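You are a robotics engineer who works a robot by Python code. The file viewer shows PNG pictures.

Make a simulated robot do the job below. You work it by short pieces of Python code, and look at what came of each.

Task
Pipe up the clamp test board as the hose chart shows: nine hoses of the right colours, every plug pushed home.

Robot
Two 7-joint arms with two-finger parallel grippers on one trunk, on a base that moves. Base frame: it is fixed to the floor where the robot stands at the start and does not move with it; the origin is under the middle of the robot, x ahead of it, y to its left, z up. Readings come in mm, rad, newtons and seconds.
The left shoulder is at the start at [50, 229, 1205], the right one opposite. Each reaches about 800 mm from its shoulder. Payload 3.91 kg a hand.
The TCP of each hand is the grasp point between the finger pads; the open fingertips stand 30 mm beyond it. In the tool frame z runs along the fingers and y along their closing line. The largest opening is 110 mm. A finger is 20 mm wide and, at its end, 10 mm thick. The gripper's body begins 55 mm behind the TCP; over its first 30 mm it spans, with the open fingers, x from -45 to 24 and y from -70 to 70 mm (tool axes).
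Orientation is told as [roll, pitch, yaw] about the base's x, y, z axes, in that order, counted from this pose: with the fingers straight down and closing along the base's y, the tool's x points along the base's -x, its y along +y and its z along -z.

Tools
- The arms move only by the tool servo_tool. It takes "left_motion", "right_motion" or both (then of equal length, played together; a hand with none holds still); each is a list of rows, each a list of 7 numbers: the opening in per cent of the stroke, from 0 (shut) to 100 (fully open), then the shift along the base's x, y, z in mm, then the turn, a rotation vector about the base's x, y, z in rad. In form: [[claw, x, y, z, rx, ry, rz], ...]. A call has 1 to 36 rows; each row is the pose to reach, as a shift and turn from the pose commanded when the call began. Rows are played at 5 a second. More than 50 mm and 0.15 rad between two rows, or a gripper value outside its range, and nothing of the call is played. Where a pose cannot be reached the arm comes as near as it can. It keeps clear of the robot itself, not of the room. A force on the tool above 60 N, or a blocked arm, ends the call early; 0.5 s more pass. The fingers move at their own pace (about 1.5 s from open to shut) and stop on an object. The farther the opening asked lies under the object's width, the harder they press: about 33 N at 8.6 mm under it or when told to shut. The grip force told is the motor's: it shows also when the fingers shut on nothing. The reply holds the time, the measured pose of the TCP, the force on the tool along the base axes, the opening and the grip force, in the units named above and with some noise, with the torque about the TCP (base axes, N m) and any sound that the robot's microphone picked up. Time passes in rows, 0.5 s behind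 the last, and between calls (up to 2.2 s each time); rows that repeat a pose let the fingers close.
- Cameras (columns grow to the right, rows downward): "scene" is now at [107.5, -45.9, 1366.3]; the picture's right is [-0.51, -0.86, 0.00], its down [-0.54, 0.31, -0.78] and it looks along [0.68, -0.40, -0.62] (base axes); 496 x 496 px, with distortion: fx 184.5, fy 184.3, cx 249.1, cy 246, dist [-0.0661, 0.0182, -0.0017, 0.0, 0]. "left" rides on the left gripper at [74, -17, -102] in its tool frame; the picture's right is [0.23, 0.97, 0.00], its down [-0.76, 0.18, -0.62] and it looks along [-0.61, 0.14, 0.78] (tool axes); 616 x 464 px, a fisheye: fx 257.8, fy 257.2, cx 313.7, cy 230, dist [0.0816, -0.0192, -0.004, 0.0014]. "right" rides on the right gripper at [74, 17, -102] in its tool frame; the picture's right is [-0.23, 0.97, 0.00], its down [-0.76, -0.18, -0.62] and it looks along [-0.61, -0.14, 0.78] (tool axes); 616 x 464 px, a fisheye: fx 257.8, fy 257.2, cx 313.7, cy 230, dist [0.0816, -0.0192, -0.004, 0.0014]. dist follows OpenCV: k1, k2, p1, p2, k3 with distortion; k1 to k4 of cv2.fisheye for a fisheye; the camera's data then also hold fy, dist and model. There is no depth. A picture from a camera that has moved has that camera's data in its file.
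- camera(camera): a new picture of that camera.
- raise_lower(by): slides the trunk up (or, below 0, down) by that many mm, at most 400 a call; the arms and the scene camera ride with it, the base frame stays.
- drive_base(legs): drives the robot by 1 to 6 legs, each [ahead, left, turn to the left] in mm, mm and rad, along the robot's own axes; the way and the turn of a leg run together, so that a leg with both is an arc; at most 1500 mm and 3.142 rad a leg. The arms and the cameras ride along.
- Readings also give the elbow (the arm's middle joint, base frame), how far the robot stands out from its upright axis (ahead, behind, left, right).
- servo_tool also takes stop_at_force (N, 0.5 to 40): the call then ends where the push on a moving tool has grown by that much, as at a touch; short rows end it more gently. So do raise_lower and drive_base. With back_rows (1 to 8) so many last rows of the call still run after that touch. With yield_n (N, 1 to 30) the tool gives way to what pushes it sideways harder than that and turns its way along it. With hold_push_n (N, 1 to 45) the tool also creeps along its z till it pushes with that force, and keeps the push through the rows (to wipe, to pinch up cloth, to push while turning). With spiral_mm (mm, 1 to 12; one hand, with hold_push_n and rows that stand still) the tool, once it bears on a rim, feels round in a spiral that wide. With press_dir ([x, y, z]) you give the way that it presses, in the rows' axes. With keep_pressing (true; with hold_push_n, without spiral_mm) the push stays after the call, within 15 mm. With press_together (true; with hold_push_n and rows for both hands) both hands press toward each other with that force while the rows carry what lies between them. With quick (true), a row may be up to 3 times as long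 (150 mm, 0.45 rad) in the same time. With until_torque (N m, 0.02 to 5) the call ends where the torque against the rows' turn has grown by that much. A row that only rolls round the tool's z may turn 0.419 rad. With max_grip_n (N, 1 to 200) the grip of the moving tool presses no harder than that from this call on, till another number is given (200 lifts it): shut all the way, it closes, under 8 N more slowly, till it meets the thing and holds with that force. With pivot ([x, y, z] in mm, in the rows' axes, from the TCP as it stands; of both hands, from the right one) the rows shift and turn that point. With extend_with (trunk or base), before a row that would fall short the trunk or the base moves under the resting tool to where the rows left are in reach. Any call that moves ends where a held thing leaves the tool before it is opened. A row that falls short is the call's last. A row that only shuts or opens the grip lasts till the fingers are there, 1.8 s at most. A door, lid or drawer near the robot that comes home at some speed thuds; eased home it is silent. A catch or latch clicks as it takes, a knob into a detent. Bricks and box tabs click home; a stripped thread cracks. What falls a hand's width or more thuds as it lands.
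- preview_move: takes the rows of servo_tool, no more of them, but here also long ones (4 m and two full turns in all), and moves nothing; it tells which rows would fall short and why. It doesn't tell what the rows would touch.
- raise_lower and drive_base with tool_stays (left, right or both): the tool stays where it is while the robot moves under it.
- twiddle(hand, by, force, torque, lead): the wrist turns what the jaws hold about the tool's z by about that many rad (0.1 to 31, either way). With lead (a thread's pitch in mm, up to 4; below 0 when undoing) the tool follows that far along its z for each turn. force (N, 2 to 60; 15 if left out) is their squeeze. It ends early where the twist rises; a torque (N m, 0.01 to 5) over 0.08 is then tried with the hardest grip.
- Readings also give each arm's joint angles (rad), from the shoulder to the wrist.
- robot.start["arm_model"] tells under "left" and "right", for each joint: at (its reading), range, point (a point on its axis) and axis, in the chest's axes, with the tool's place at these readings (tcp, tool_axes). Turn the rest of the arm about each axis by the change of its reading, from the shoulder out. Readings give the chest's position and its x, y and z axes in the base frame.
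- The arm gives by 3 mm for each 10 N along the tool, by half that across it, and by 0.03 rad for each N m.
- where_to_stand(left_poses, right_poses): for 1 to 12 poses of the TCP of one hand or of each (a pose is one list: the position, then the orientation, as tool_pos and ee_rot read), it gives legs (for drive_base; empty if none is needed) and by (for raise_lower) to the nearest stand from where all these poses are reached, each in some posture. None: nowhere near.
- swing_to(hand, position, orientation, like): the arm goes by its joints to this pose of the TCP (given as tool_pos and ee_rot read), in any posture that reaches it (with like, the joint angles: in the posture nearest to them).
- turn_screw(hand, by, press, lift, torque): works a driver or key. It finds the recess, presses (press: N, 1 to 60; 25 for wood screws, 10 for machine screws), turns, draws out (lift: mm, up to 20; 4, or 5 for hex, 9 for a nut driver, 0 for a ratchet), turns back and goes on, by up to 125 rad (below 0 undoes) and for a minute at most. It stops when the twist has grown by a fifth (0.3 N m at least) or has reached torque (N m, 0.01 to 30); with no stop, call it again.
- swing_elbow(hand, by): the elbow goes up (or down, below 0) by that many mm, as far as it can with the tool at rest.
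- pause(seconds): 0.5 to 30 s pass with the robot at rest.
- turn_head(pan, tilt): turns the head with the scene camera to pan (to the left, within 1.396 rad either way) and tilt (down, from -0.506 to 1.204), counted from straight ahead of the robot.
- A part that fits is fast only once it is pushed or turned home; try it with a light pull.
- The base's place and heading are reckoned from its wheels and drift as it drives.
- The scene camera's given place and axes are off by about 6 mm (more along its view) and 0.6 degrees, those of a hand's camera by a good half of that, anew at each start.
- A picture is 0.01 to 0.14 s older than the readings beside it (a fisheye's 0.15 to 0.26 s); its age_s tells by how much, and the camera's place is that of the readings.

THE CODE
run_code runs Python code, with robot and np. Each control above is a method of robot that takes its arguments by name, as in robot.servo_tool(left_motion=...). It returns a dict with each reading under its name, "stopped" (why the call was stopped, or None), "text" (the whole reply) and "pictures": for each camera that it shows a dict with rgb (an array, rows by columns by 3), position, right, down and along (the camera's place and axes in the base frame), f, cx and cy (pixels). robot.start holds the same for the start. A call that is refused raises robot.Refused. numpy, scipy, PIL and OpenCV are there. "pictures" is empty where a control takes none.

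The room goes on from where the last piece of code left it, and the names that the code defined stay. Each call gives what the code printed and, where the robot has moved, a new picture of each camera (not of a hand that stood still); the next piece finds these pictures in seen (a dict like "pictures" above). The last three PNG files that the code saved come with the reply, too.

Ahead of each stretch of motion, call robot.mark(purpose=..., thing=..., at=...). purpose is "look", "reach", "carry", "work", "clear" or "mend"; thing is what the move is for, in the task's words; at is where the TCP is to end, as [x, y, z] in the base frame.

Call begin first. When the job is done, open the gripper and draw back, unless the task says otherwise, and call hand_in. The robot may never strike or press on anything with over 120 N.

Request:
begin()

```text
The code runs in /workdir/runs/start0.
clock: 0.0
left_tool_pos: [486.8, 40.5, 1183.5]
left_ee_rot: [-0.002, 0.0, 0.0]
left_ft_force: [-0.4, 0.7, -0.1]
left_ft_torque: [0.0, -0.01, 0.03]
left_gripper_width: 110.1
left_grip_force: 0.1
left_joint angles: [1.939, 0.267, -1.571, 1.325, -1.246, 1.749, -2.054]
left_elbow: [330.8, 293.1, 1315.9]
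right_tool_pos: [375.9, -299.7, 1221.7]
right_ee_rot: [0.0, 0.001, 0.0]
right_ft_force: [-0.5, 1.4, -0.1]
right_ft_torque: [-0.02, 0.0, -0.02]
right_gripper_width: 110.1
right_grip_force: 0.0
right_joint angles: [-0.204, 2.332, 0.483, 1.881, -0.808, 1.506, -2.587]
right_elbow: [114.5, -449.9, 1416.9]
trunk travel left (down, up): [-425.0, 78.0]
robot x, y, heading: [-0.8, -0.6, 0.003]
stands out: [533.0, 295.0, 352.0, 522.0]
chest position: [-0.8, -0.9, 1205.5]
chest axes: [[1.0, 0.0, 0.0], [0.0, 1.0, 0.0], [0.0, 0.0, 1.0]]
head pan, tilt: [-0.531, 0.67]
at 0 s; pictures: scene, right, left
```

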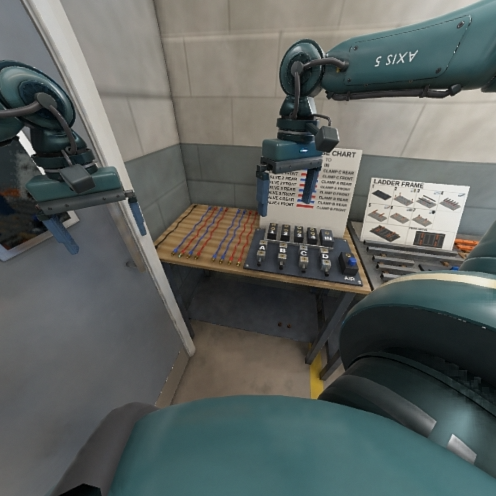

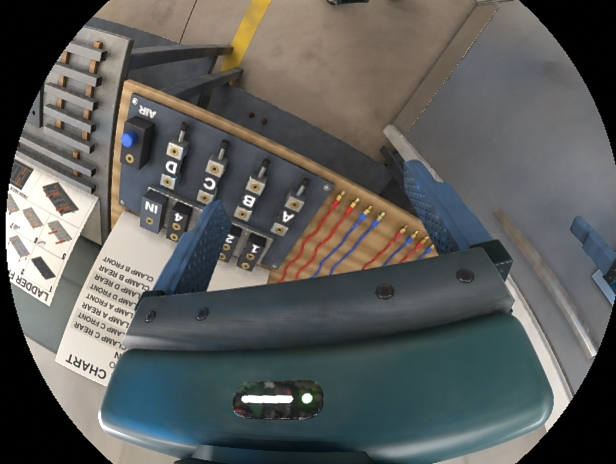

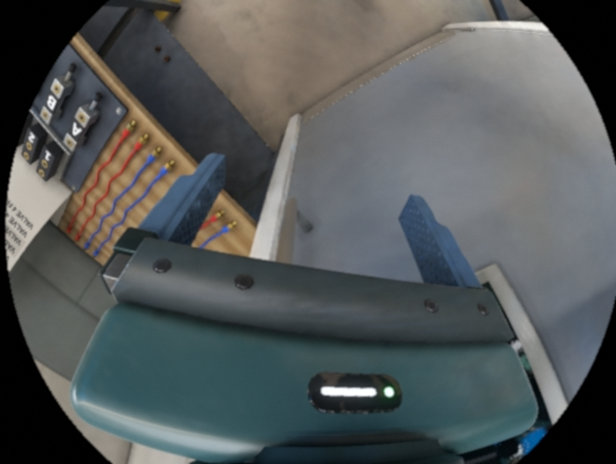

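```python
import numpy as np, cv2, os
from PIL import Image
np.set_printoptions(precision=4, suppress=True, linewidth=150)
S=robot.start
print(S.keys())
for k,v in S['pictures'].items():
    print(k,{a:(b if a!='rgb' else b.shape) for a,b in v.items()})
print(S['arm_model'])
print(os.getcwd(), os.listdir('.'))
def crop(rgb,x0,y0,x1,y1,s,name,rot=0):
    im=cv2.resize(rgb[y0:y1,x0:x1],None,fx=s,fy=s,interpolation=cv2.INTER_CUBIC)
    if rot: im=np.rot90(im,rot).copy()
    Image.fromarray(im).save(name)
crop(S['pictures']['scene']['rgb'],140,130,400,310,4,'a.png')
crop(S['pictures']['right']['rgb'],40,60,460,400,3,'b.png',2)
```

```text
dict_keys(['stopped', 'text', 'clock', 'left_tool_pos', 'left_ee_rot', 'left_ft_force', 'left_ft_torque', 'left_gripper_width', 'left_grip_force', 'left_joint angles', 'left_elbow', 'right_tool_pos', 'right_ee_rot', 'right_ft_force', 'right_ft_torque', 'right_gripper_width', 'right_grip_force', 'right_joint angles', 'right_elbow', 'trunk travel left (down, up)', 'robot x, y, heading', 'stands out', 'chest position', 'chest axes', 'head pan, tilt', 'pictures', 'arm_model'])
scene {'position': array([ 107.5,  -45.9, 1366.3]), 'right': array([-0.5061, -0.8625,  0.    ]), 'down': array([-0.5356,  0.3143, -0.7838]), 'along': array([ 0.676 , -0.3967, -0.621 ]), 'f': 184.5, 'cx': 249.1, 'cy': 246.0, 'fy': 184.3, 'dist': array([-0.0661,  0.0182, -0.0017,  0.    ,  0.    ]), 'model': 'radial', 'age_s': 0.046, 'rgb': (496, 496, 3)}
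right {'position': array([ 301.5, -283.2, 1323.5]), 'right': array([0.2267, 0.974 , 0.0007]), 'down': array([ 0.7614, -0.1777,  0.6235]), 'along': array([ 0.6074, -0.1407, -0.7818]), 'f': 257.8, 'cx': 313.7, 'cy': 230.0, 'fy': 257.2, 'dist': array([ 0.0816, -0.0192, -0.004 ,  0.0014]), 'model': 'fisheye', 'age_s': 0.205, 'rgb': (464, 616, 3)}
left {'position': array([ 413.7,   22.7, 1286.8]), 'right': array([-0.2282,  0.9736, -0.0002]), 'down': array([0.7617, 0.1787, 0.6228]), 'along': array([ 0.6063,  0.1419, -0.7825]), 'f': 257.8, 'cx': 313.7, 'cy': 230.0, 'fy': 257.2, 'dist': array([ 0.0816, -0.0192, -0.004 ,  0.0014]), 'model': 'fisheye', 'age_s': 0.191, 'rgb': (464, 616, 3)}
{'left': {'at': [1.93906, 0.26738, -1.57045, 1.32523, -1.24634, 1.74865, -2.05408], 'range': [[-1.15192, 2.96706], [-0.40143, 2.56563], [-2.56563, 2.56563], [0.03491, 2.51327], [-2.86234, 2.86234], [-2.00713, 2.00713], [-3.00197, 3.00197]], 'point': [[50.0, 164.6, 0.0], [50.0, 229.0, 0.0], [133.7, 253.6, 32.3], [333.9, 291.6, 109.6], [394.1, 217.8, 132.8], [487.5, 40.1, 168.9], [487.5, 40.1, 113.9]], 'axis': [[0.0, -1.0, 0.0], [-0.36, 0.0, 0.9329], [-0.8998, -0.2643, -0.3472], [0.3601, -0.0003, -0.9329], [-0.4578, 0.8712, -0.177], [0.8852, 0.4652, -0.0001], [0.0, 0.0001, 1.0]], 'slides': [False, False, False, False, False, False, False], 'tcp': [487.5, 40.1, -21.1], 'tool_axes': [[-1.0, -0.0005, 0.0], [-0.0005, 1.0, -0.0001], [0.0, -0.0001, -1.0]]}, 'right': {'at': [-0.20368, 2.33176, 0.48293, 1.88199, -0.80879, 1.50657, -2.58571], 'range': [[-1.15192, 2.96706], [-0.40143, 2.56563], [-2.56563, 2.56563], [0.03491, 2.51327], [-2.86234, 2.86234], [-2.00713, 2.00713], [-3.00197, 3.00197]], 'point': [[50.0, -164.6, 0.0], [50.0, -229.0, 0.0], [63.0, -296.3, 62.8], [112.0, -447.1, 212.4], [201.7, -408.3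, 220.0], [374.7, -300.9, 207.0], [374.7, -300.9, 152.0]], 'axis': [[0.0, -1.0, 0.0], [-0.9793, 0.0, 0.2023], [0.1395, -0.7241, 0.6754], [-0.325, 0.6108, 0.722], [0.8477, 0.5266, -0.064], [-0.5277, 0.8494, 0.0001], [0.0002, 0.0002, -1.0]], 'slides': [False, False, False, False, False, False, False], 'tcp': [374.7, -300.9, 17.0], 'tool_axes': [[-1.0, 0.0, -0.0002], [0.0, 1.0, 0.0002], [0.0002, 0.0002, -1.0]]}}
/workdir/runs/start0 ['now.json', '.link', '.new', '.mark', '.shown', 'printed.txt', 'pics']
at 0 s; pictures: a.png, b.png
```

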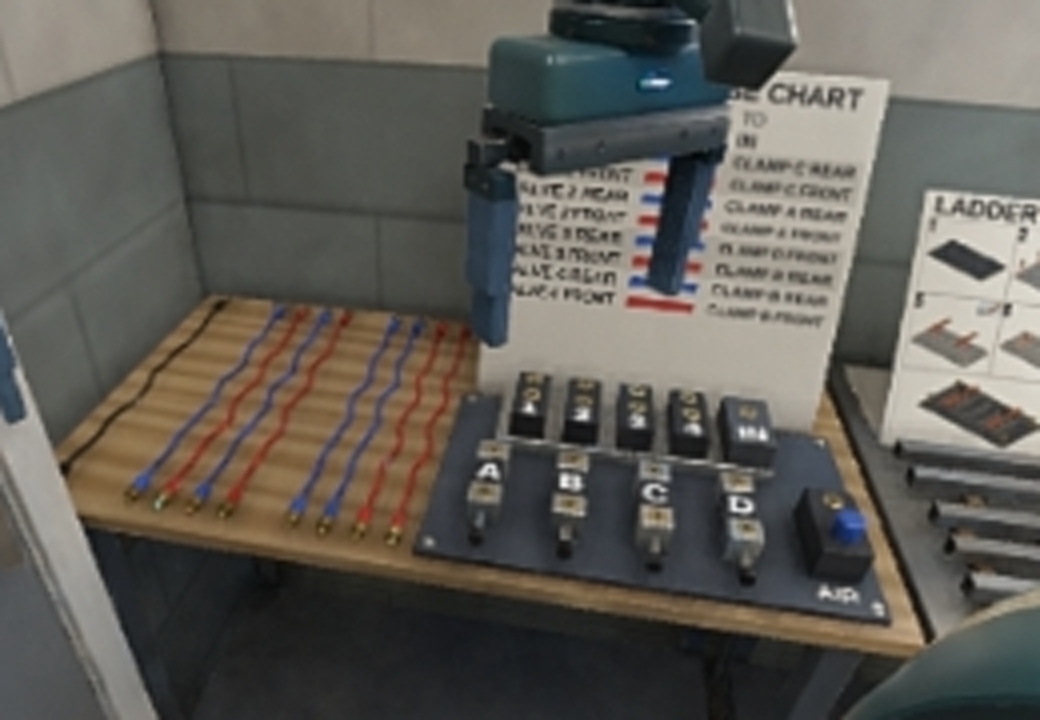

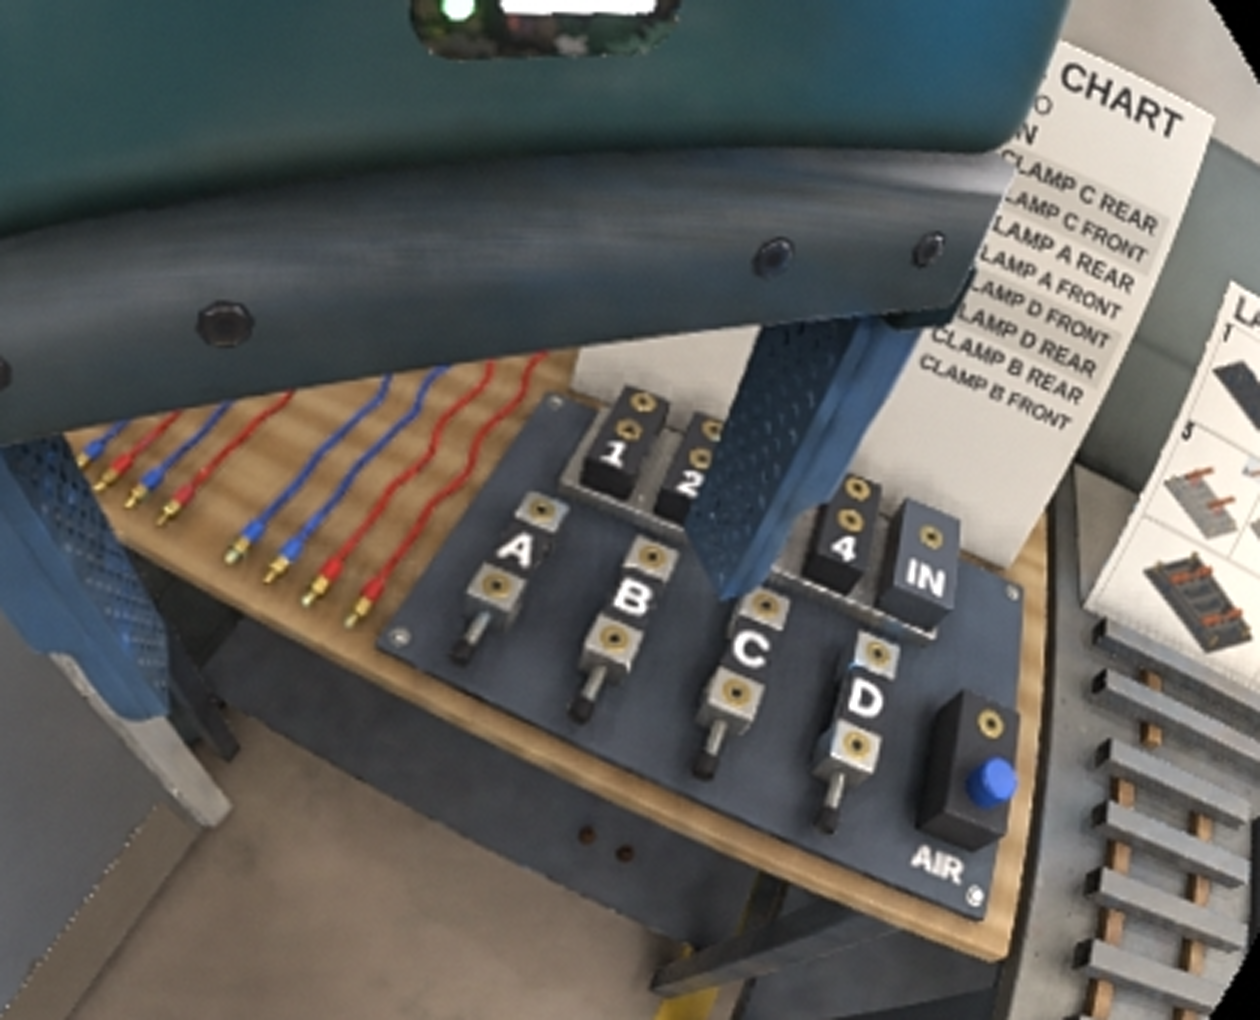

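```python
from scipy.spatial.transform import Rotation as Rot
from scipy.optimize import least_squares
def Kof(p): return np.array([[p['f'],0,p['cx']],[0,p['fy'],p['cy']],[0,0,1.]])
def Rof(p): 
    R=np.array([p['right'],p['down'],p['along']]).T
    u,s,vt=np.linalg.svd(R); return u@vt
def ray(p,uv):
    uv=np.array(uv,float).reshape(-1,1,2)
    if p['model']=='fisheye':
        x=(uv[:,0,0]-p['cx'])/p['f']; y=(uv[:,0,1]-p['cy'])/p['fy']
        td=np.hypot(x,y); k=p['dist']; t=td.copy()
        for i in range(20):
            f=t*(1+k[0]*t**2+k[1]*t**4+k[2]*t**6+k[3]*t**8)-td
            t-=f/(1+3*k[0]*t**2+5*k[1]*t**4+7*k[2]*t**6+9*k[3]*t**8)
        s=np.sin(t)/np.maximum(td,1e-9)
        d=np.stack([x*s,y*s,np.cos(t)],1)
    else:
        n=cv2.undistortPointsIter(uv,Kof(p),np.array(p['dist']),None,None,(3,100,1e-9))[:,0]
        d=np.c_[n,np.ones(len(n))]; d/=np.linalg.norm(d,axis=1)[:,None]
    return (Rof(p)@d.T).T.squeeze()
def proj(p,P):
    P=np.array(P,float); sh=P.shape[:-1]
    c=(P.reshape(-1,3)-p['position'])@Rof(p); k=p['dist']
    if p['model']=='fisheye':
        r=np.hypot(c[:,0],c[:,1]); t=np.arctan2(r,c[:,2])
        td=t*(1+k[0]*t**2+k[1]*t**4+k[2]*t**6+k[3]*t**8)
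        x=c[:,0]*td/np.maximum(r,1e-9); y=c[:,1]*td/np.maximum(r,1e-9)
    else:
        z=np.maximum(c[:,2],1e-3)
        a=c[:,0]/z;b=c[:,1]/z;r2=a*a+b*b
        q=1+k[0]*r2+k[1]*r2**2+k[4]*r2**3
        x=a*q+2*k[2]*a*b+k[3]*(r2+2*a*a); y=b*q+k[2]*(r2+2*b*b)+2*k[3]*a*b
    return np.stack([x*p['f']+p['cx'],y*p['fy']+p['cy']],1).reshape(sh+(2,))
def onz(p,uv,z):
    d=np.atleast_2d(ray(p,uv)); t=(z-p['position'][2])/d[:,2]
    return (p['position']+d*t[:,None]).squeeze()
def tri(obs):
    A=np.zeros((3,3));b=np.zeros(3)
    for p,uv in obs:
        d=ray(p,uv);M=np.eye(3)-np.outer(d,d);A+=M;b+=M@p['position']
    X=np.linalg.solve(A,b)
    return X,[np.round(proj(p,X)-uv,1) for p,uv in obs]
P0=S['pictures']
sc=lambda x,y:(140+(x+.5)/4-.5,130+(y+.5)/4-.5)
rr=lambda x,y:(40+(1259-x+.5)/3-.5,60+(1019-y+.5)/3-.5)
for n,a,b in [('scr FL',(428,543),(400,636)),('scr FR',(878,609),(975,895)),('scrBL',(472,398),(556,402)),('scrBR',(820,442),(1012,593)),('Af',(485,491),(496,585)),('Df',(746,532),(857,745)),('air',(834,501),(991,723)),('IN',(747,411),(931,537)),('tip',(394,541),(352,624)),('tablecorner',(922,645),(1003,958)),('charttop',(888,80),(1214,117))]:
    print(n,tri([(P0['scene'],sc(*a)),(P0['right'],rr(*b))]))
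crop(S['pictures']['scene']['rgb'],0,0,496,496,2.5,'a.png')
crop(S['pictures']['left']['rgb'],0,0,616,464,2,'b.png',2)
```

```text
scr FL (array([ 579.6797, -316.2112,  830.0427]), [array([1.1, 0.6]), array([1.7, 1.6])])
scr FR (array([ 278.5971, -634.3657,  843.0147]), [array([ 2.2, -0.4]), array([3.7, 0.6])])
scrBL (array([ 801.3756, -511.9385,  817.4349]), [array([0.9, 0.6]), array([1.4, 1.4])])
scrBR (array([ 475.0458, -804.2854,  850.1497]), [array([ 2. , -0.6]), array([3.6, 0.1])])
Af (array([ 583.9659, -387.4998,  866.9031]), [array([1.1, 0.6]), array([1.8, 1.6])])
Df (array([ 403.2343, -585.1837,  863.7283]), [array([ 2.1, -0.1]), array([3.8, 1.1])])
air (array([ 377.7596, -680.0295,  883.4125]), [array([ 2.1, -0.5]), array([3.8, 0.4])])
IN (array([ 524.3877, -713.89  ,  895.2568]), [array([ 2. , -0.3]), array([3.8, 0.6])])
tip (array([ 593.0614, -283.7793,  837.4218]), [array([1. , 0.7]), array([1.6, 1.6])])
tablecorner (array([ 231.4515, -635.646 ,  840.3877]), [array([ 2.7, -0.6]), array([4.3, 0.6])])
charttop (array([ 530.175 , -772.4027, 1242.3811]), [array([ 0.3, -1.5]), array([ 0.8, -2.7])])
at 0 s; pictures: a.png, b.png
```

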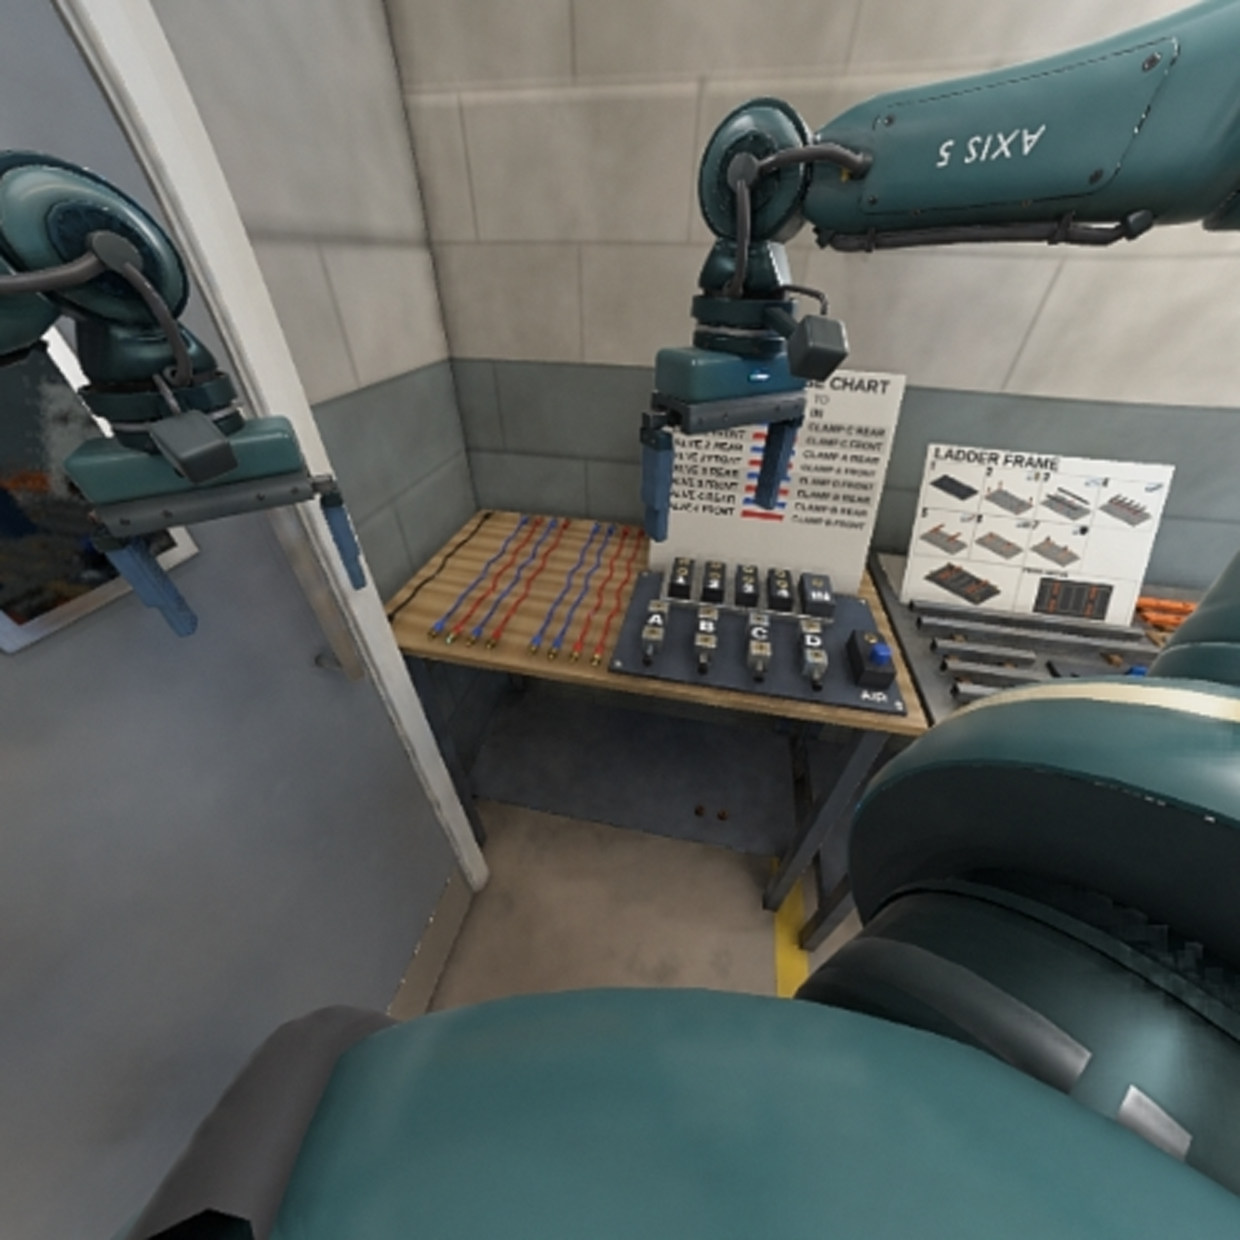

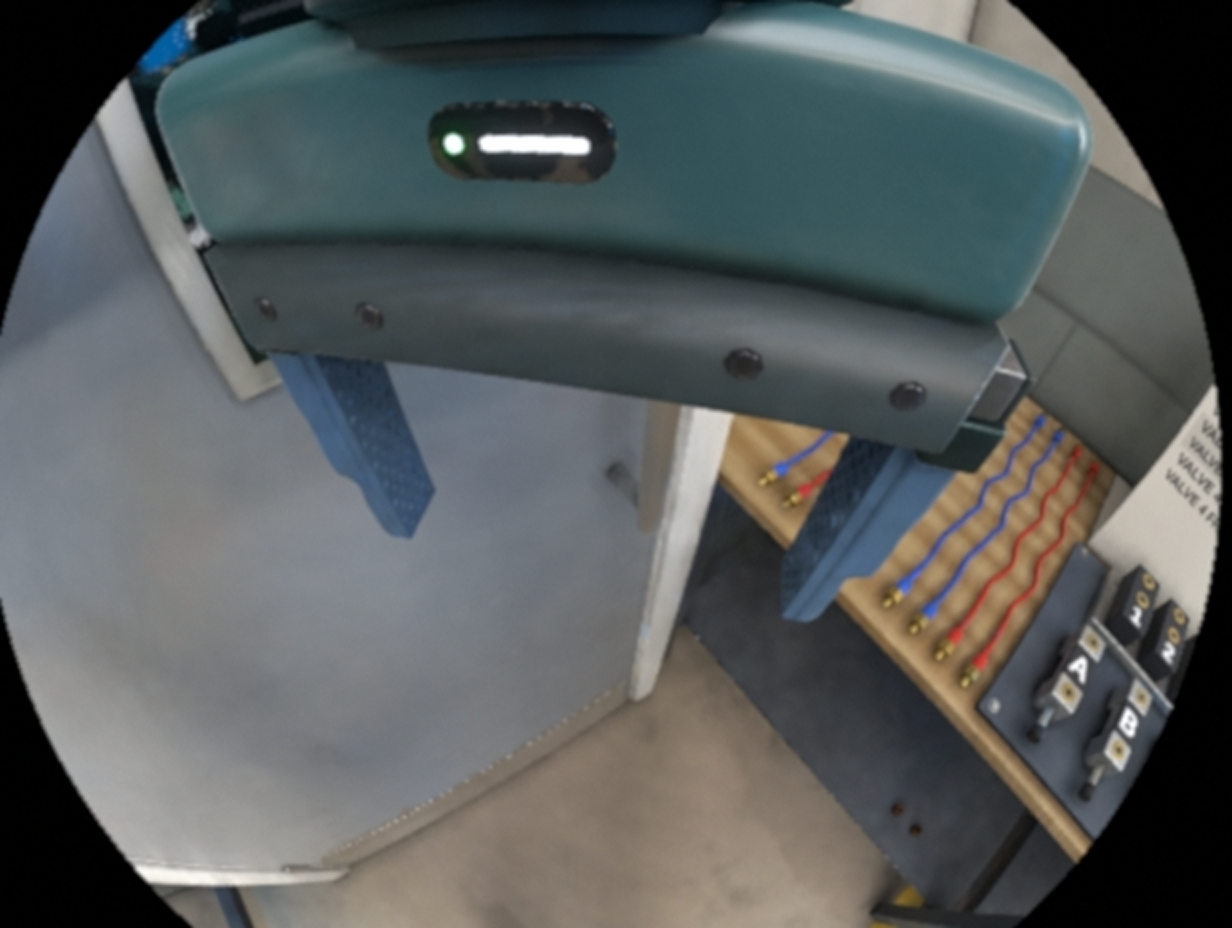

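```python
s2=lambda x,y:((x+.5)/2.5-.5,(y+.5)/2.5-.5)
l2=lambda x,y:((1231-x+.5)/2-.5,(927-y+.5)/2-.5)
print('frame foot',onz(P0['scene'],s2(478,890),0),onz(P0['left'],l2(640,700),0))
print('door bottom',onz(P0['scene'],s2(430,1005),0),onz(P0['left'],l2(345,873),0))
print('handle',tri([(P0['scene'],s2(358,680)),(P0['left'],l2(648,530))]))
print('tip',tri([(P0['scene'],sc(394,541)),(P0['left'],l2(967,685)),(P0['right'],rr(352,624))]))
print('scr',tri([(P0['scene'],sc(428,543)),(P0['left'],l2(994,707)),(P0['right'],rr(400,636))]))
print('tip8',tri([(P0['scene'],sc(132,497)),(P0['left'],l2(762,484))]))
print('legs',onz(P0['scene'],s2(768,908),0),onz(P0['scene'],s2(805,950),0),onz(P0['scene'],s2(483,845),0))
th=-0.758
def T(P): 
    P=np.array(P); return np.array([P[0]*np.cos(th)+P[1]*np.sin(th),-P[0]*np.sin(th)+P[1]*np.cos(th),P[2]])
for n,uv in [('black near',(62,470)),('black far',(222,300)),('tab BL',(208,295)),('b1 near',(132,497)),('b1 far',(281,309)),('r near',(394,541)),('r far',(466,330)),('FR',(922,645)),('front',(80,515)),('chartL',(478,392)),('chartR',(810,432))]:
    X=onz(P0['scene'],sc(*uv),830); print(n,X,T(X))
for X in [onz(P0['scene'],s2(478,890),0),onz(P0['left'],l2(640,700),0),onz(P0['left'],l2(345,873),0)]: print(T(X))
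print(T(tri([(P0['scene'],s2(358,680)),(P0['left'],l2(648,530))])[0]))
```

```text
frame foot [741.3922  49.283    0.    ] [720.6528   1.8376   0.    ]
door bottom [544.4174 228.0769   0.    ] [109.2806 560.7324   0.    ]
handle (array([622.8772,  39.9589, 946.4327]), [array([ 1.1, -0.7]), array([ 2.5, -0.3])])
tip (array([ 574.2935, -280.342 ,  860.3823]), [array([ 2.3, -0.3]), array([1.3, 2. ]), array([ 2.8, -0.7])])
scr (array([ 555.8199, -309.5331,  860.7348]), [array([ 2.6, -0.7]), array([1.5, 2.5]), array([ 3.3, -1.6])])
tip8 (array([733.5257, -61.5206, 892.1907]), [array([ 0., -0.]), array([ 0.1, -0. ])])
legs [ 300.6447 -610.9272    0.    ] [ 177.2537 -622.0358    0.    ] [858.0649  -2.4249   0.    ]
black near [907.8185  -1.3229 830.    ] [660.1785 623.1376 830.    ]
black far [1251.0711 -303.7602  830.    ] [1117.3695  639.4799  830.    ]
tab BL [1282.0465 -289.2187  830.    ] [1129.8674  671.3348  830.    ]
b1 near [815.5115 -63.4375 830.    ] [635.846  514.5709 830.    ]
b1 far [1169.0195 -376.032   830.    ] [1107.4674  530.5872  830.    ]
r near [ 605.4284 -285.2859  830.    ] [635.7952 209.0359 830.    ]
r far [ 957.1374 -594.2198  830.    ] [1103.5936  226.4739  830.    ]
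FR [ 237.6479 -636.1859  830.    ] [ 609.9418 -298.6301  830.    ]
front [813.6777  -6.3869 830.    ] [595.2936 554.741  830.    ]
chartL [ 800.9582 -515.1002  830.    ] [935.7819 176.5629 830.    ]
chartR [ 511.8176 -827.6866  830.    ] [ 940.6984 -249.2169  830.    ]
[504.5276 545.4751   0.    ]
[522.0837 496.762    0.    ]
[-306.1259  482.338     0.    ]
[424.8706 457.2283 946.4327]
at 0 s; pictures: none, as the robot has not moved
```

```python
AM=S['arm_model']
def rv(v): return Rot.from_rotvec(v).as_matrix()
def fk(h,q):
    m=AM[h]; R=np.eye(3); t=np.zeros(3); pts=[]; axs=[]
    for i in range(7):
        a=np.array(m['axis'][i]);a=a/np.linalg.norm(a); p=np.array(m['point'][i])
        pts.append(R@p+t); axs.append(R@a)
        Ri=rv(a*(q[i]-m['at'][i])); t=R@(p-Ri@p)+t; R=R@Ri
    return R@np.array(m['tcp'])+t, R@np.array(m['tool_axes']).T, np.array(pts), np.array(axs)
for h in ['left','right']:
    p,R,pts,axs=fk(h,np.zeros(7)); print(h,p,R,pts,axs,sep='\n')
r1=lambda x,y:(x,y)
crop(P0['right']['rgb'],380,0,616,400,3,'a.png',2)
crop(P0['scene']['rgb'],60,120,220,380,4,'b.png')
print(robot.preview_move(left_motion=[[100,0,0,-50,0,0,0]]))
```

```text
left
[  50.0845  229.0627 -799.9805]
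[[-1.      0.0002 -0.    ]
 [ 0.0002  1.      0.    ]
 [ 0.      0.     -1.    ]]
[[  50.      164.6       0.    ]
 [  50.      229.        0.    ]
 [  50.0028  229.0224  -93.0276]
 [  70.0725  229.0821 -310.045 ]
 [  50.0855  229.0381 -406.0098]
 [  50.0843  229.0466 -609.9805]
 [  50.0878  229.0455 -664.9805]]
[[ 0.     -1.      0.    ]
 [ 1.      0.      0.    ]
 [ 0.     -0.0001  1.    ]
 [-0.     -1.     -0.0001]
 [ 0.     -0.0001  1.    ]
 [-0.0001 -1.     -0.0001]
 [ 0.     -0.      1.    ]]
right
[  50.0424 -229.022  -800.066 ]
[[-1.  0. -0.]
 [ 0.  1.  0.]
 [ 0.  0. -1.]]
[[  50.     -164.6       0.    ]
 [  50.     -229.        0.    ]
 [  50.0236 -229.0308  -92.963 ]
 [  70.0135 -229.0196 -310.0395]
 [  50.1114 -229.0592 -406.0249]
 [  50.0626 -228.9986 -610.066 ]
 [  50.0754 -228.995  -665.066 ]]
[[ 0.     -1.      0.    ]
 [-1.      0.      0.    ]
 [-0.0001 -0.0001 -1.    ]
 [ 0.     -1.      0.0001]
 [ 0.      0.     -1.    ]
 [-0.     -1.      0.    ]
 [-0.      0.     -1.    ]]
{'stopped': None, 'text': 'every row is in reach', 'every row is in reach': '', 'pictures': {}}
at 0 s; pictures: scene, a.png, b.png
```

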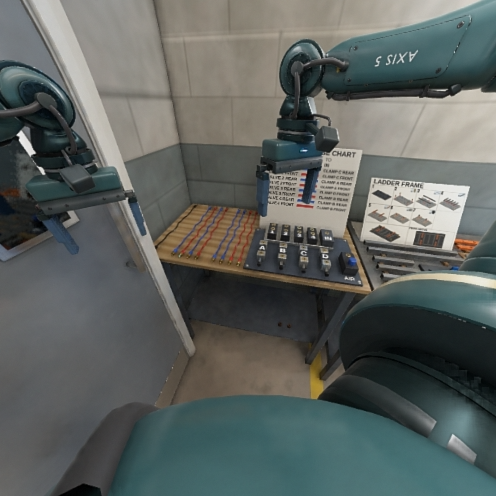

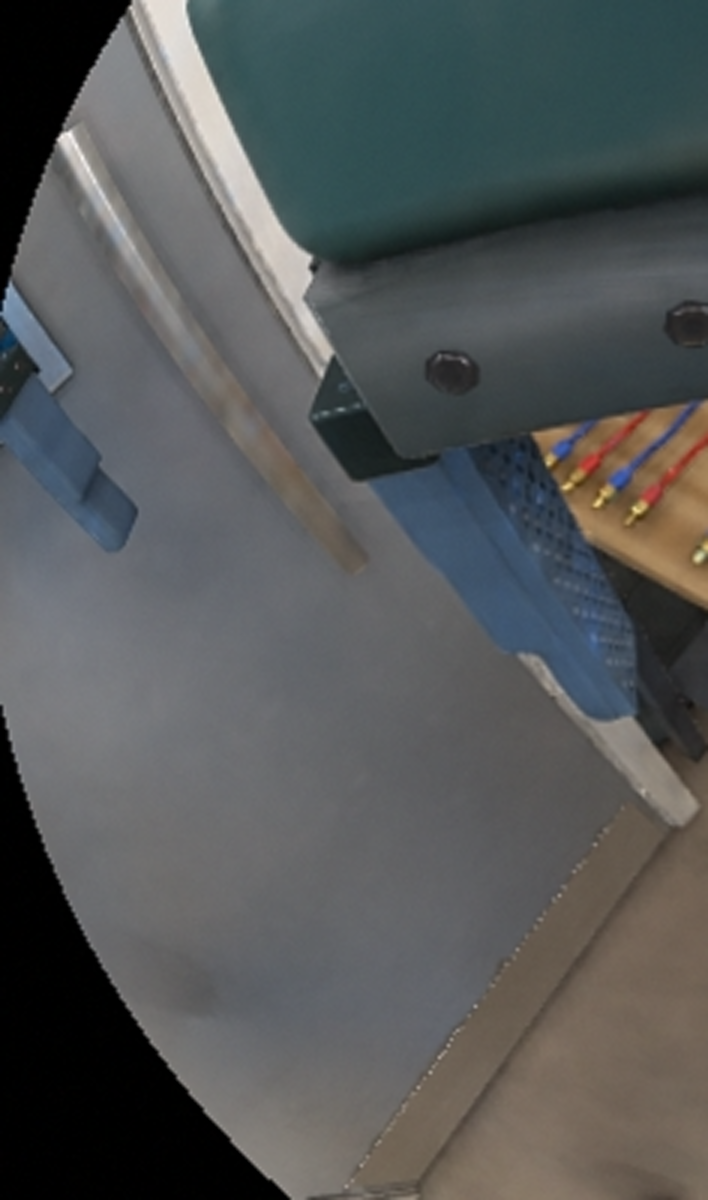

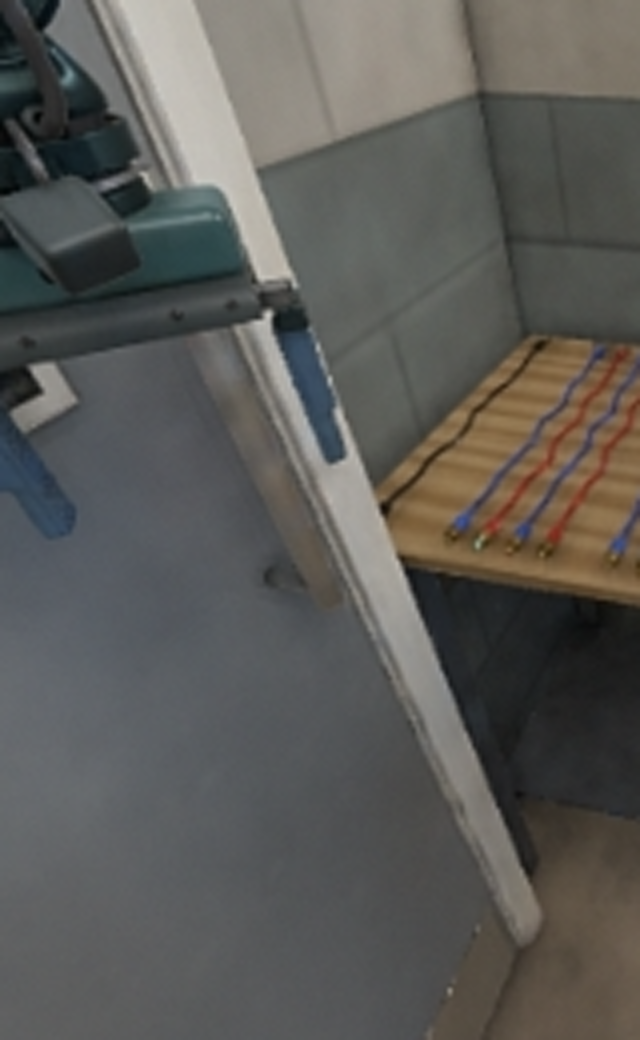

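```python
r3=lambda x,y:(380+(707-x+.5)/3-.5,(1199-y+.5)/3-.5)
s4=lambda x,y:(60+(x+.5)/4-.5,120+(y+.5)/4-.5)
X,e=tri([(P0['scene'],s4(330,605)),(P0['left'],l2(648,530)),(P0['right'],r3(357,568))]);print(X,T(X),e)
X,e=tri([(P0['scene'],s4(525,945)),(P0['left'],l2(640,700)),(P0['right'],r3(678,826))]);print(X,T(X),e)
d=ray(P0['right'],r3(72,130)); print(T(P0['right']['position']+d*450))
# exact simple model
def fkq(h,q):
    s=1 if h=='left' else -1
    pt=np.array([[50,229*s,0],[50,229*s,0],[50,229*s,-93],[70,229*s,-310],[50,229*s,-406],[50,229*s,-610],[50,229*s,-665.]])
    ax=np.array([[0,-1,0],[s,0,0],[0,0,s],[0,-1,0],[0,0,s],[0,-1,0],[0,0,s]],float)
    R=np.eye(3);t=np.zeros(3);pts=[];axs=[]
    for i in range(7):
        pts.append(R@pt[i]+t);axs.append(R@ax[i])
        Ri=rv(ax[i]*q[i]);t=R@(pt[i]-Ri@pt[i])+t;R=R@Ri
    return R@np.array([50,229*s,-800.])+t,R@np.diag([-1,1,-1.]),np.array(pts),np.array(axs)
for h in ['left','right']: print(fkq(h,AM[h]['at'])[0],AM[h]['tcp'])
RG=np.array(AM['left']['range'])
def ik(h,p,R,q0,it=60):
    q=np.array(q0,float)
    for i in range(it):
        pp,RR,pts,axs=fkq(h,q)
        e=np.r_[(p-pp)/300,Rot.from_matrix(R@RR.T).as_rotvec()]
        if np.linalg.norm(e)<1e-4: return q,True
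        J=np.r_[np.cross(axs,pp-pts).T/300,axs.T]
        free=np.ones(7,bool)
        for k in range(3):
            Jf=J*free
            dq=Jf.T@np.linalg.solve(Jf@Jf.T+1e-3*np.eye(6),e)
            bad=((q>=RG[:,1]-0.03)&(dq>0))|((q<=RG[:,0]+0.03)&(dq<0))
            if not bad.any():break
            free&=~bad
        dq*=min(1,0.4/np.abs(dq).max())
        q=np.clip(q+dq,RG[:,0]+0.03,RG[:,1]-0.03)
    return q,False
def toolR(z,cam):
    z=np.array(z,float);z/=np.linalg.norm(z);x=np.array(cam,float);x-=z*(x@z);x/=np.linalg.norm(x)
    return np.array([x,np.cross(z,x),z]).T
def pickR(nose,phi):
    n=np.array(nose,float);n/=np.linalg.norm(n)
    return toolR(n*np.cos(phi)+np.array([0,0,-1.])*np.sin(phi),n)
def insR(yaw,phi):
    f=np.array([np.cos(yaw),np.sin(yaw),0])
    return toolR(f*np.sin(phi)+np.array([0,0,-1.])*np.cos(phi),[0,0,-1])
rng=np.random.default_rng(0)
def iks(h,p,R,n=25):
    out=[]
    for i in range(n):
        q,ok=ik(h,p,R,rng.uniform(RG[:,0],RG[:,1]))
        if ok: out.append(q)
    return out
for base in [(300,50,1205),(300,50,1283),(330,50,1205),(300,80,1120)]:
  for nm,P,n in [('near1',(635,200,872),(-1,0,0)),('near8',(635,480,872),(-1,0,0)),('near9',(635,585,872),(-1,0,0)),('far1',(1020,200,872),(1,0,0)),('far8',(1020,480,872),(1,0,0)),('far9',(1020,585,872),(1,0,0))]:
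    R=pickR(n,np.radians(40));p=np.array(P)-20*R[:,2]-base
    o=iks('left',p,R,15)
    print(base,nm,len(o),[np.round(fkq('left',q)[2][3]+base).tolist() for q in o[:4]])
```

```text
[642.8402  40.702  927.1676] [438.8571 471.492  927.1676] [array([3. , 0.5]), array([1.4, 3.8]), array([ 2.2, -1. ])]
[708.4065  18.5298  64.2836] [501.7148 500.4651  64.2836] [array([ 4. , -1.8]), array([3.2, 1.3]), array([ 2.2, -0.6])]
[ 448.9826  447.1294 1270.9381]
[487.416   40.0116 -21.0922] [487.5, 40.1, -21.1]
[ 374.7007 -300.8865   17.0013] [374.7, -300.9, 17.0]
code5:33: RuntimeWarning: divide by zero encountered in scalar divide
  dq*=min(1,0.4/np.abs(dq).max())
(300, 50, 1205) near1 5 [[618.0, 413.0, 1122.0], [594.0, 414.0, 1069.0], [647.0, 368.0, 1207.0], [591.0, 413.0, 1062.0]]
(300, 50, 1205) near8 5 [[568.0, 501.0, 1202.0], [528.0, 524.0, 1137.0], [629.0, 239.0, 1074.0], [660.0, 300.0, 1206.0]]
(300, 50, 1205) near9 8 [[620.0, 349.0, 1069.0], [639.0, 355.0, 1122.0], [636.0, 399.0, 1180.0], [543.0, 517.0, 1155.0]]
(300, 50, 1205) far1 6 [[641.0, 363.0, 1134.0], [560.0, 174.0, 1001.0], [560.0, 174.0, 1001.0], [650.0, 348.0, 1164.0]]
(300, 50, 1205) far8 10 [[653.0, 337.0, 1174.0], [631.0, 296.0, 1074.0], [564.0, 432.0, 1040.0], [632.0, 295.0, 1076.0]]
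(300, 50, 1205) far9 0 []
(300, 50, 1283) near1 5 [[590.0, 388.0, 1119.0], [652.0, 335.0, 1234.0], [631.0, 373.0, 1189.0], [589.0, 388.0, 1118.0]]
(300, 50, 1283) near8 8 [[535.0, 494.0, 1156.0], [585.0, 473.0, 1221.0], [531.0, 493.0, 1148.0], [651.0, 323.0, 1219.0]]
(300, 50, 1283) near9 11 [[555.0, 463.0, 1140.0], [596.0, 405.0, 1142.0], [562.0, 465.0, 1153.0], [592.0, 404.0, 1134.0]]
(300, 50, 1283) far1 8 [[610.0, 325.0, 1120.0], [568.0, 187.0, 1082.0], [565.0, 223.0, 1066.0], [573.0, 269.0, 1066.0]]
(300, 50, 1283) far8 0 []
(300, 50, 1283) far9 0 []
(330, 50, 1205) near1 7 [[616.0, 432.0, 1074.0], [659.0, 411.0, 1172.0], [642.0, 428.0, 1130.0], [651.0, 420.0, 1152.0]]
(330, 50, 1205) near8 6 [[626.0, 232.0, 1022.0], [626.0, 232.0, 1021.0], [626.0, 232.0, 1021.0], [626.0, 232.0, 1021.0]]
(330, 50, 1205) near9 7 [[678.0, 348.0, 1149.0], [657.0, 327.0, 1073.0], [530.0, 543.0, 1141.0], [626.0, 337.0, 1025.0]]
(330, 50, 1205) far1 4 [[574.0, 284.0, 962.0], [653.0, 393.0, 1111.0], [686.0, 329.0, 1217.0], [654.0, 393.0, 1113.0]]
(330, 50, 1205) far8 9 [[565.0, 487.0, 1067.0], [629.0, 287.0, 1020.0], [571.0, 496.0, 1093.0], [626.0, 469.0, 1196.0]]
(330, 50, 1205) far9 9 [[591.0, 469.0, 1079.0], [655.0, 407.0, 1138.0], [656.0, 396.0, 1123.0], [592.0, 465.0, 1074.0]]
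(300, 80, 1120) near1 4 [[629.0, 439.0, 1080.0], [643.0, 391.0, 1182.0], [643.0, 359.0, 1211.0], [634.0, 434.0, 1105.0]]
(300, 80, 1120) near8 11 [[552.0, 540.0, 1172.0], [532.0, 561.0, 1126.0], [549.0, 543.0, 1167.0], [552.0, 538.0, 1173.0]]
(300, 80, 1120) near9 5 [[659.0, 333.0, 1098.0], [659.0, 343.0, 1122.0], [536.0, 555.0, 1156.0], [659.0, 331.0, 1092.0]]
(300, 80, 1120) far1 8 [[606.0, 351.0, 949.0], [633.0, 397.0, 1028.0], [621.0, 382.0, 987.0], [617.0, 375.0, 976.0]]
(300, 80, 1120) far8 7 [[598.0, 492.0, 1156.0], [593.0, 500.0, 1146.0], [660.0, 295.0, 1136.0], [582.0, 393.0, 931.0]]
(300, 80, 1120) far9 5 [[578.0, 480.0, 996.0], [584.0, 513.0, 1104.0], [578.0, 480.0, 996.0], [649.0, 386.0, 1090.0]]
at 0 s; pictures: none, as the robot has not moved
```

```python
robot.mark(purpose="reach",thing="clamp test board and hoses",at=[520,-420,1183])
r=robot.drive_base(legs=[[0,0,-0.758],[220,30,0]])
print(r['text'])
r=robot.turn_head(pan=0.15,tilt=0.75)
print(r['text'])
```

```text
clock: 3.5
left_tool_pos: [563.3, -427.3, 1181.6]
left_ee_rot: [0.0, 0.005, -0.747]
left_ft_force: [0.7, 1.2, -0.6]
left_ft_torque: [0.03, 0.01, 0.01]
left_gripper_width: 110.1
left_grip_force: 0.0
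left_joint angles: [1.939, 0.267, -1.571, 1.323, -1.246, 1.749, -2.054]
left_elbow: [621.0, -139.9, 1311.1]
right_tool_pos: [250.7, -600.5, 1220.2]
right_ee_rot: [0.0, 0.003, -0.748]
right_ft_force: [0.3, -0.4, 0.0]
right_ft_torque: [0.01, 0.05, 0.02]
right_gripper_width: 110.1
right_grip_force: 0.0
right_joint angles: [-0.204, 2.332, 0.483, 1.881, -0.808, 1.508, -2.587]
right_elbow: [-44.6, -527.6, 1417.1]
trunk travel left (down, up): [-425.0, 78.0]
robot x, y, heading: [177.4, -120.5, -0.748]
stands out: [536.0, 295.0, 352.0, 521.0]
chest position: [179.5, -125.5, 1206.1]
chest axes: [[0.7337, -0.6795, -0.0022], [0.6795, 0.7337, -0.0002], [0.0018, -0.0014, 1.0]]
head pan, tilt: [-0.531, 0.67]
clock: 5.0
left_tool_pos: [562.4, -426.0, 1183.8]
left_ee_rot: [-0.001, 0.001, -0.748]
left_ft_force: [-0.1, 0.8, -0.8]
left_ft_torque: [-0.05, 0.01, 0.03]
left_gripper_width: 110.1
left_grip_force: 0.1
left_joint angles: [1.939, 0.267, -1.571, 1.325, -1.246, 1.749, -2.054]
left_elbow: [620.6, -137.3, 1314.2]
right_tool_pos: [247.9, -598.4, 1222.4]
right_ee_rot: [0.0, 0.0, -0.748]
right_ft_force: [0.3, 0.2, -0.6]
right_ft_torque: [0.01, 0.02, 0.01]
right_gripper_width: 110.1
right_grip_force: 0.0
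right_joint angles: [-0.204, 2.332, 0.483, 1.881, -0.808, 1.506, -2.587]
right_elbow: [-44.6, -527.6, 1417.1]
trunk travel left (down, up): [-425.0, 78.0]
robot x, y, heading: [177.5, -120.9, -0.748]
stands out: [533.0, 295.0, 352.0, 522.0]
chest position: [177.8, -123.1, 1205.4]
chest axes: [[0.7337, -0.6795, 0.0], [0.6795, 0.7337, 0.0], [0.0, 0.0, 1.0]]
head pan, tilt: [0.148, 0.749]
at 5 s; pictures: scene, right, left
```

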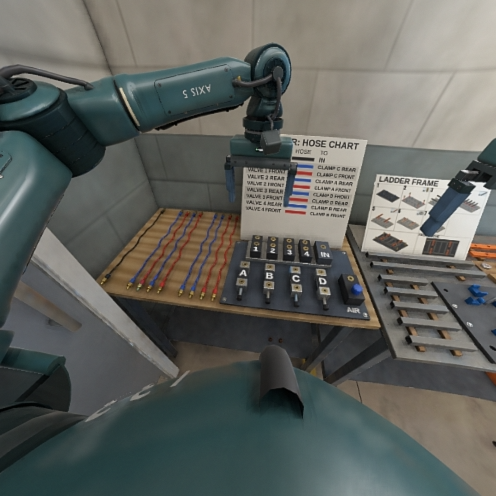

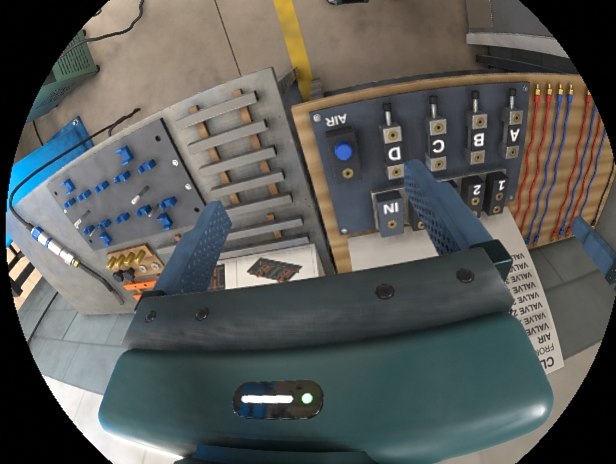

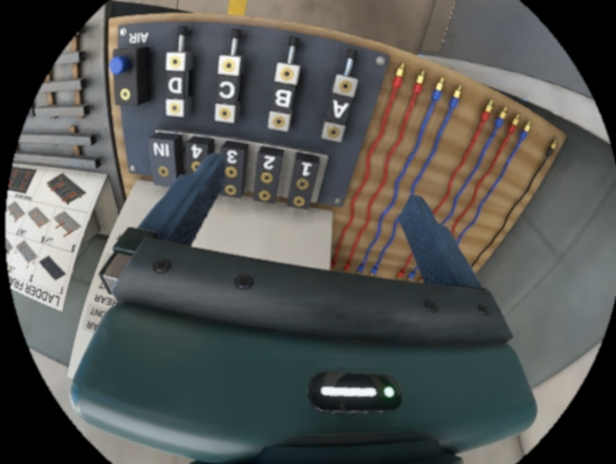

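```python
P1={k:dict(v) for k,v in seen.items()}
def grid(rgb,x0,y0,x1,y1,s,name,step=10,pts=None):
    im=cv2.resize(rgb[y0:y1,x0:x1],None,fx=s,fy=s,interpolation=cv2.INTER_CUBIC)
    if pts is not None:
        for u,v in np.array(pts).reshape(-1,2):
            c=(int(round((u-x0+.5)*s-.5)),int(round((v-y0+.5)*s-.5)))
            cv2.drawMarker(im,c,(0,255,0),cv2.MARKER_CROSS,7,1)
    Image.fromarray(im).save(name)
def unc(x0,y0,s): return lambda x,y:(x0+(x+.5)/s-.5,y0+(y+.5)/s-.5)
grid(P1['scene']['rgb'],210,125,390,335,6,'a.png')
grid(P1['left']['rgb'],100,10,580,240,3,'b.png')
grid(P1['right']['rgb'],300,70,600,380,4,'c.png')
```

```text
at 5 s; pictures: a.png, b.png, c.png
```

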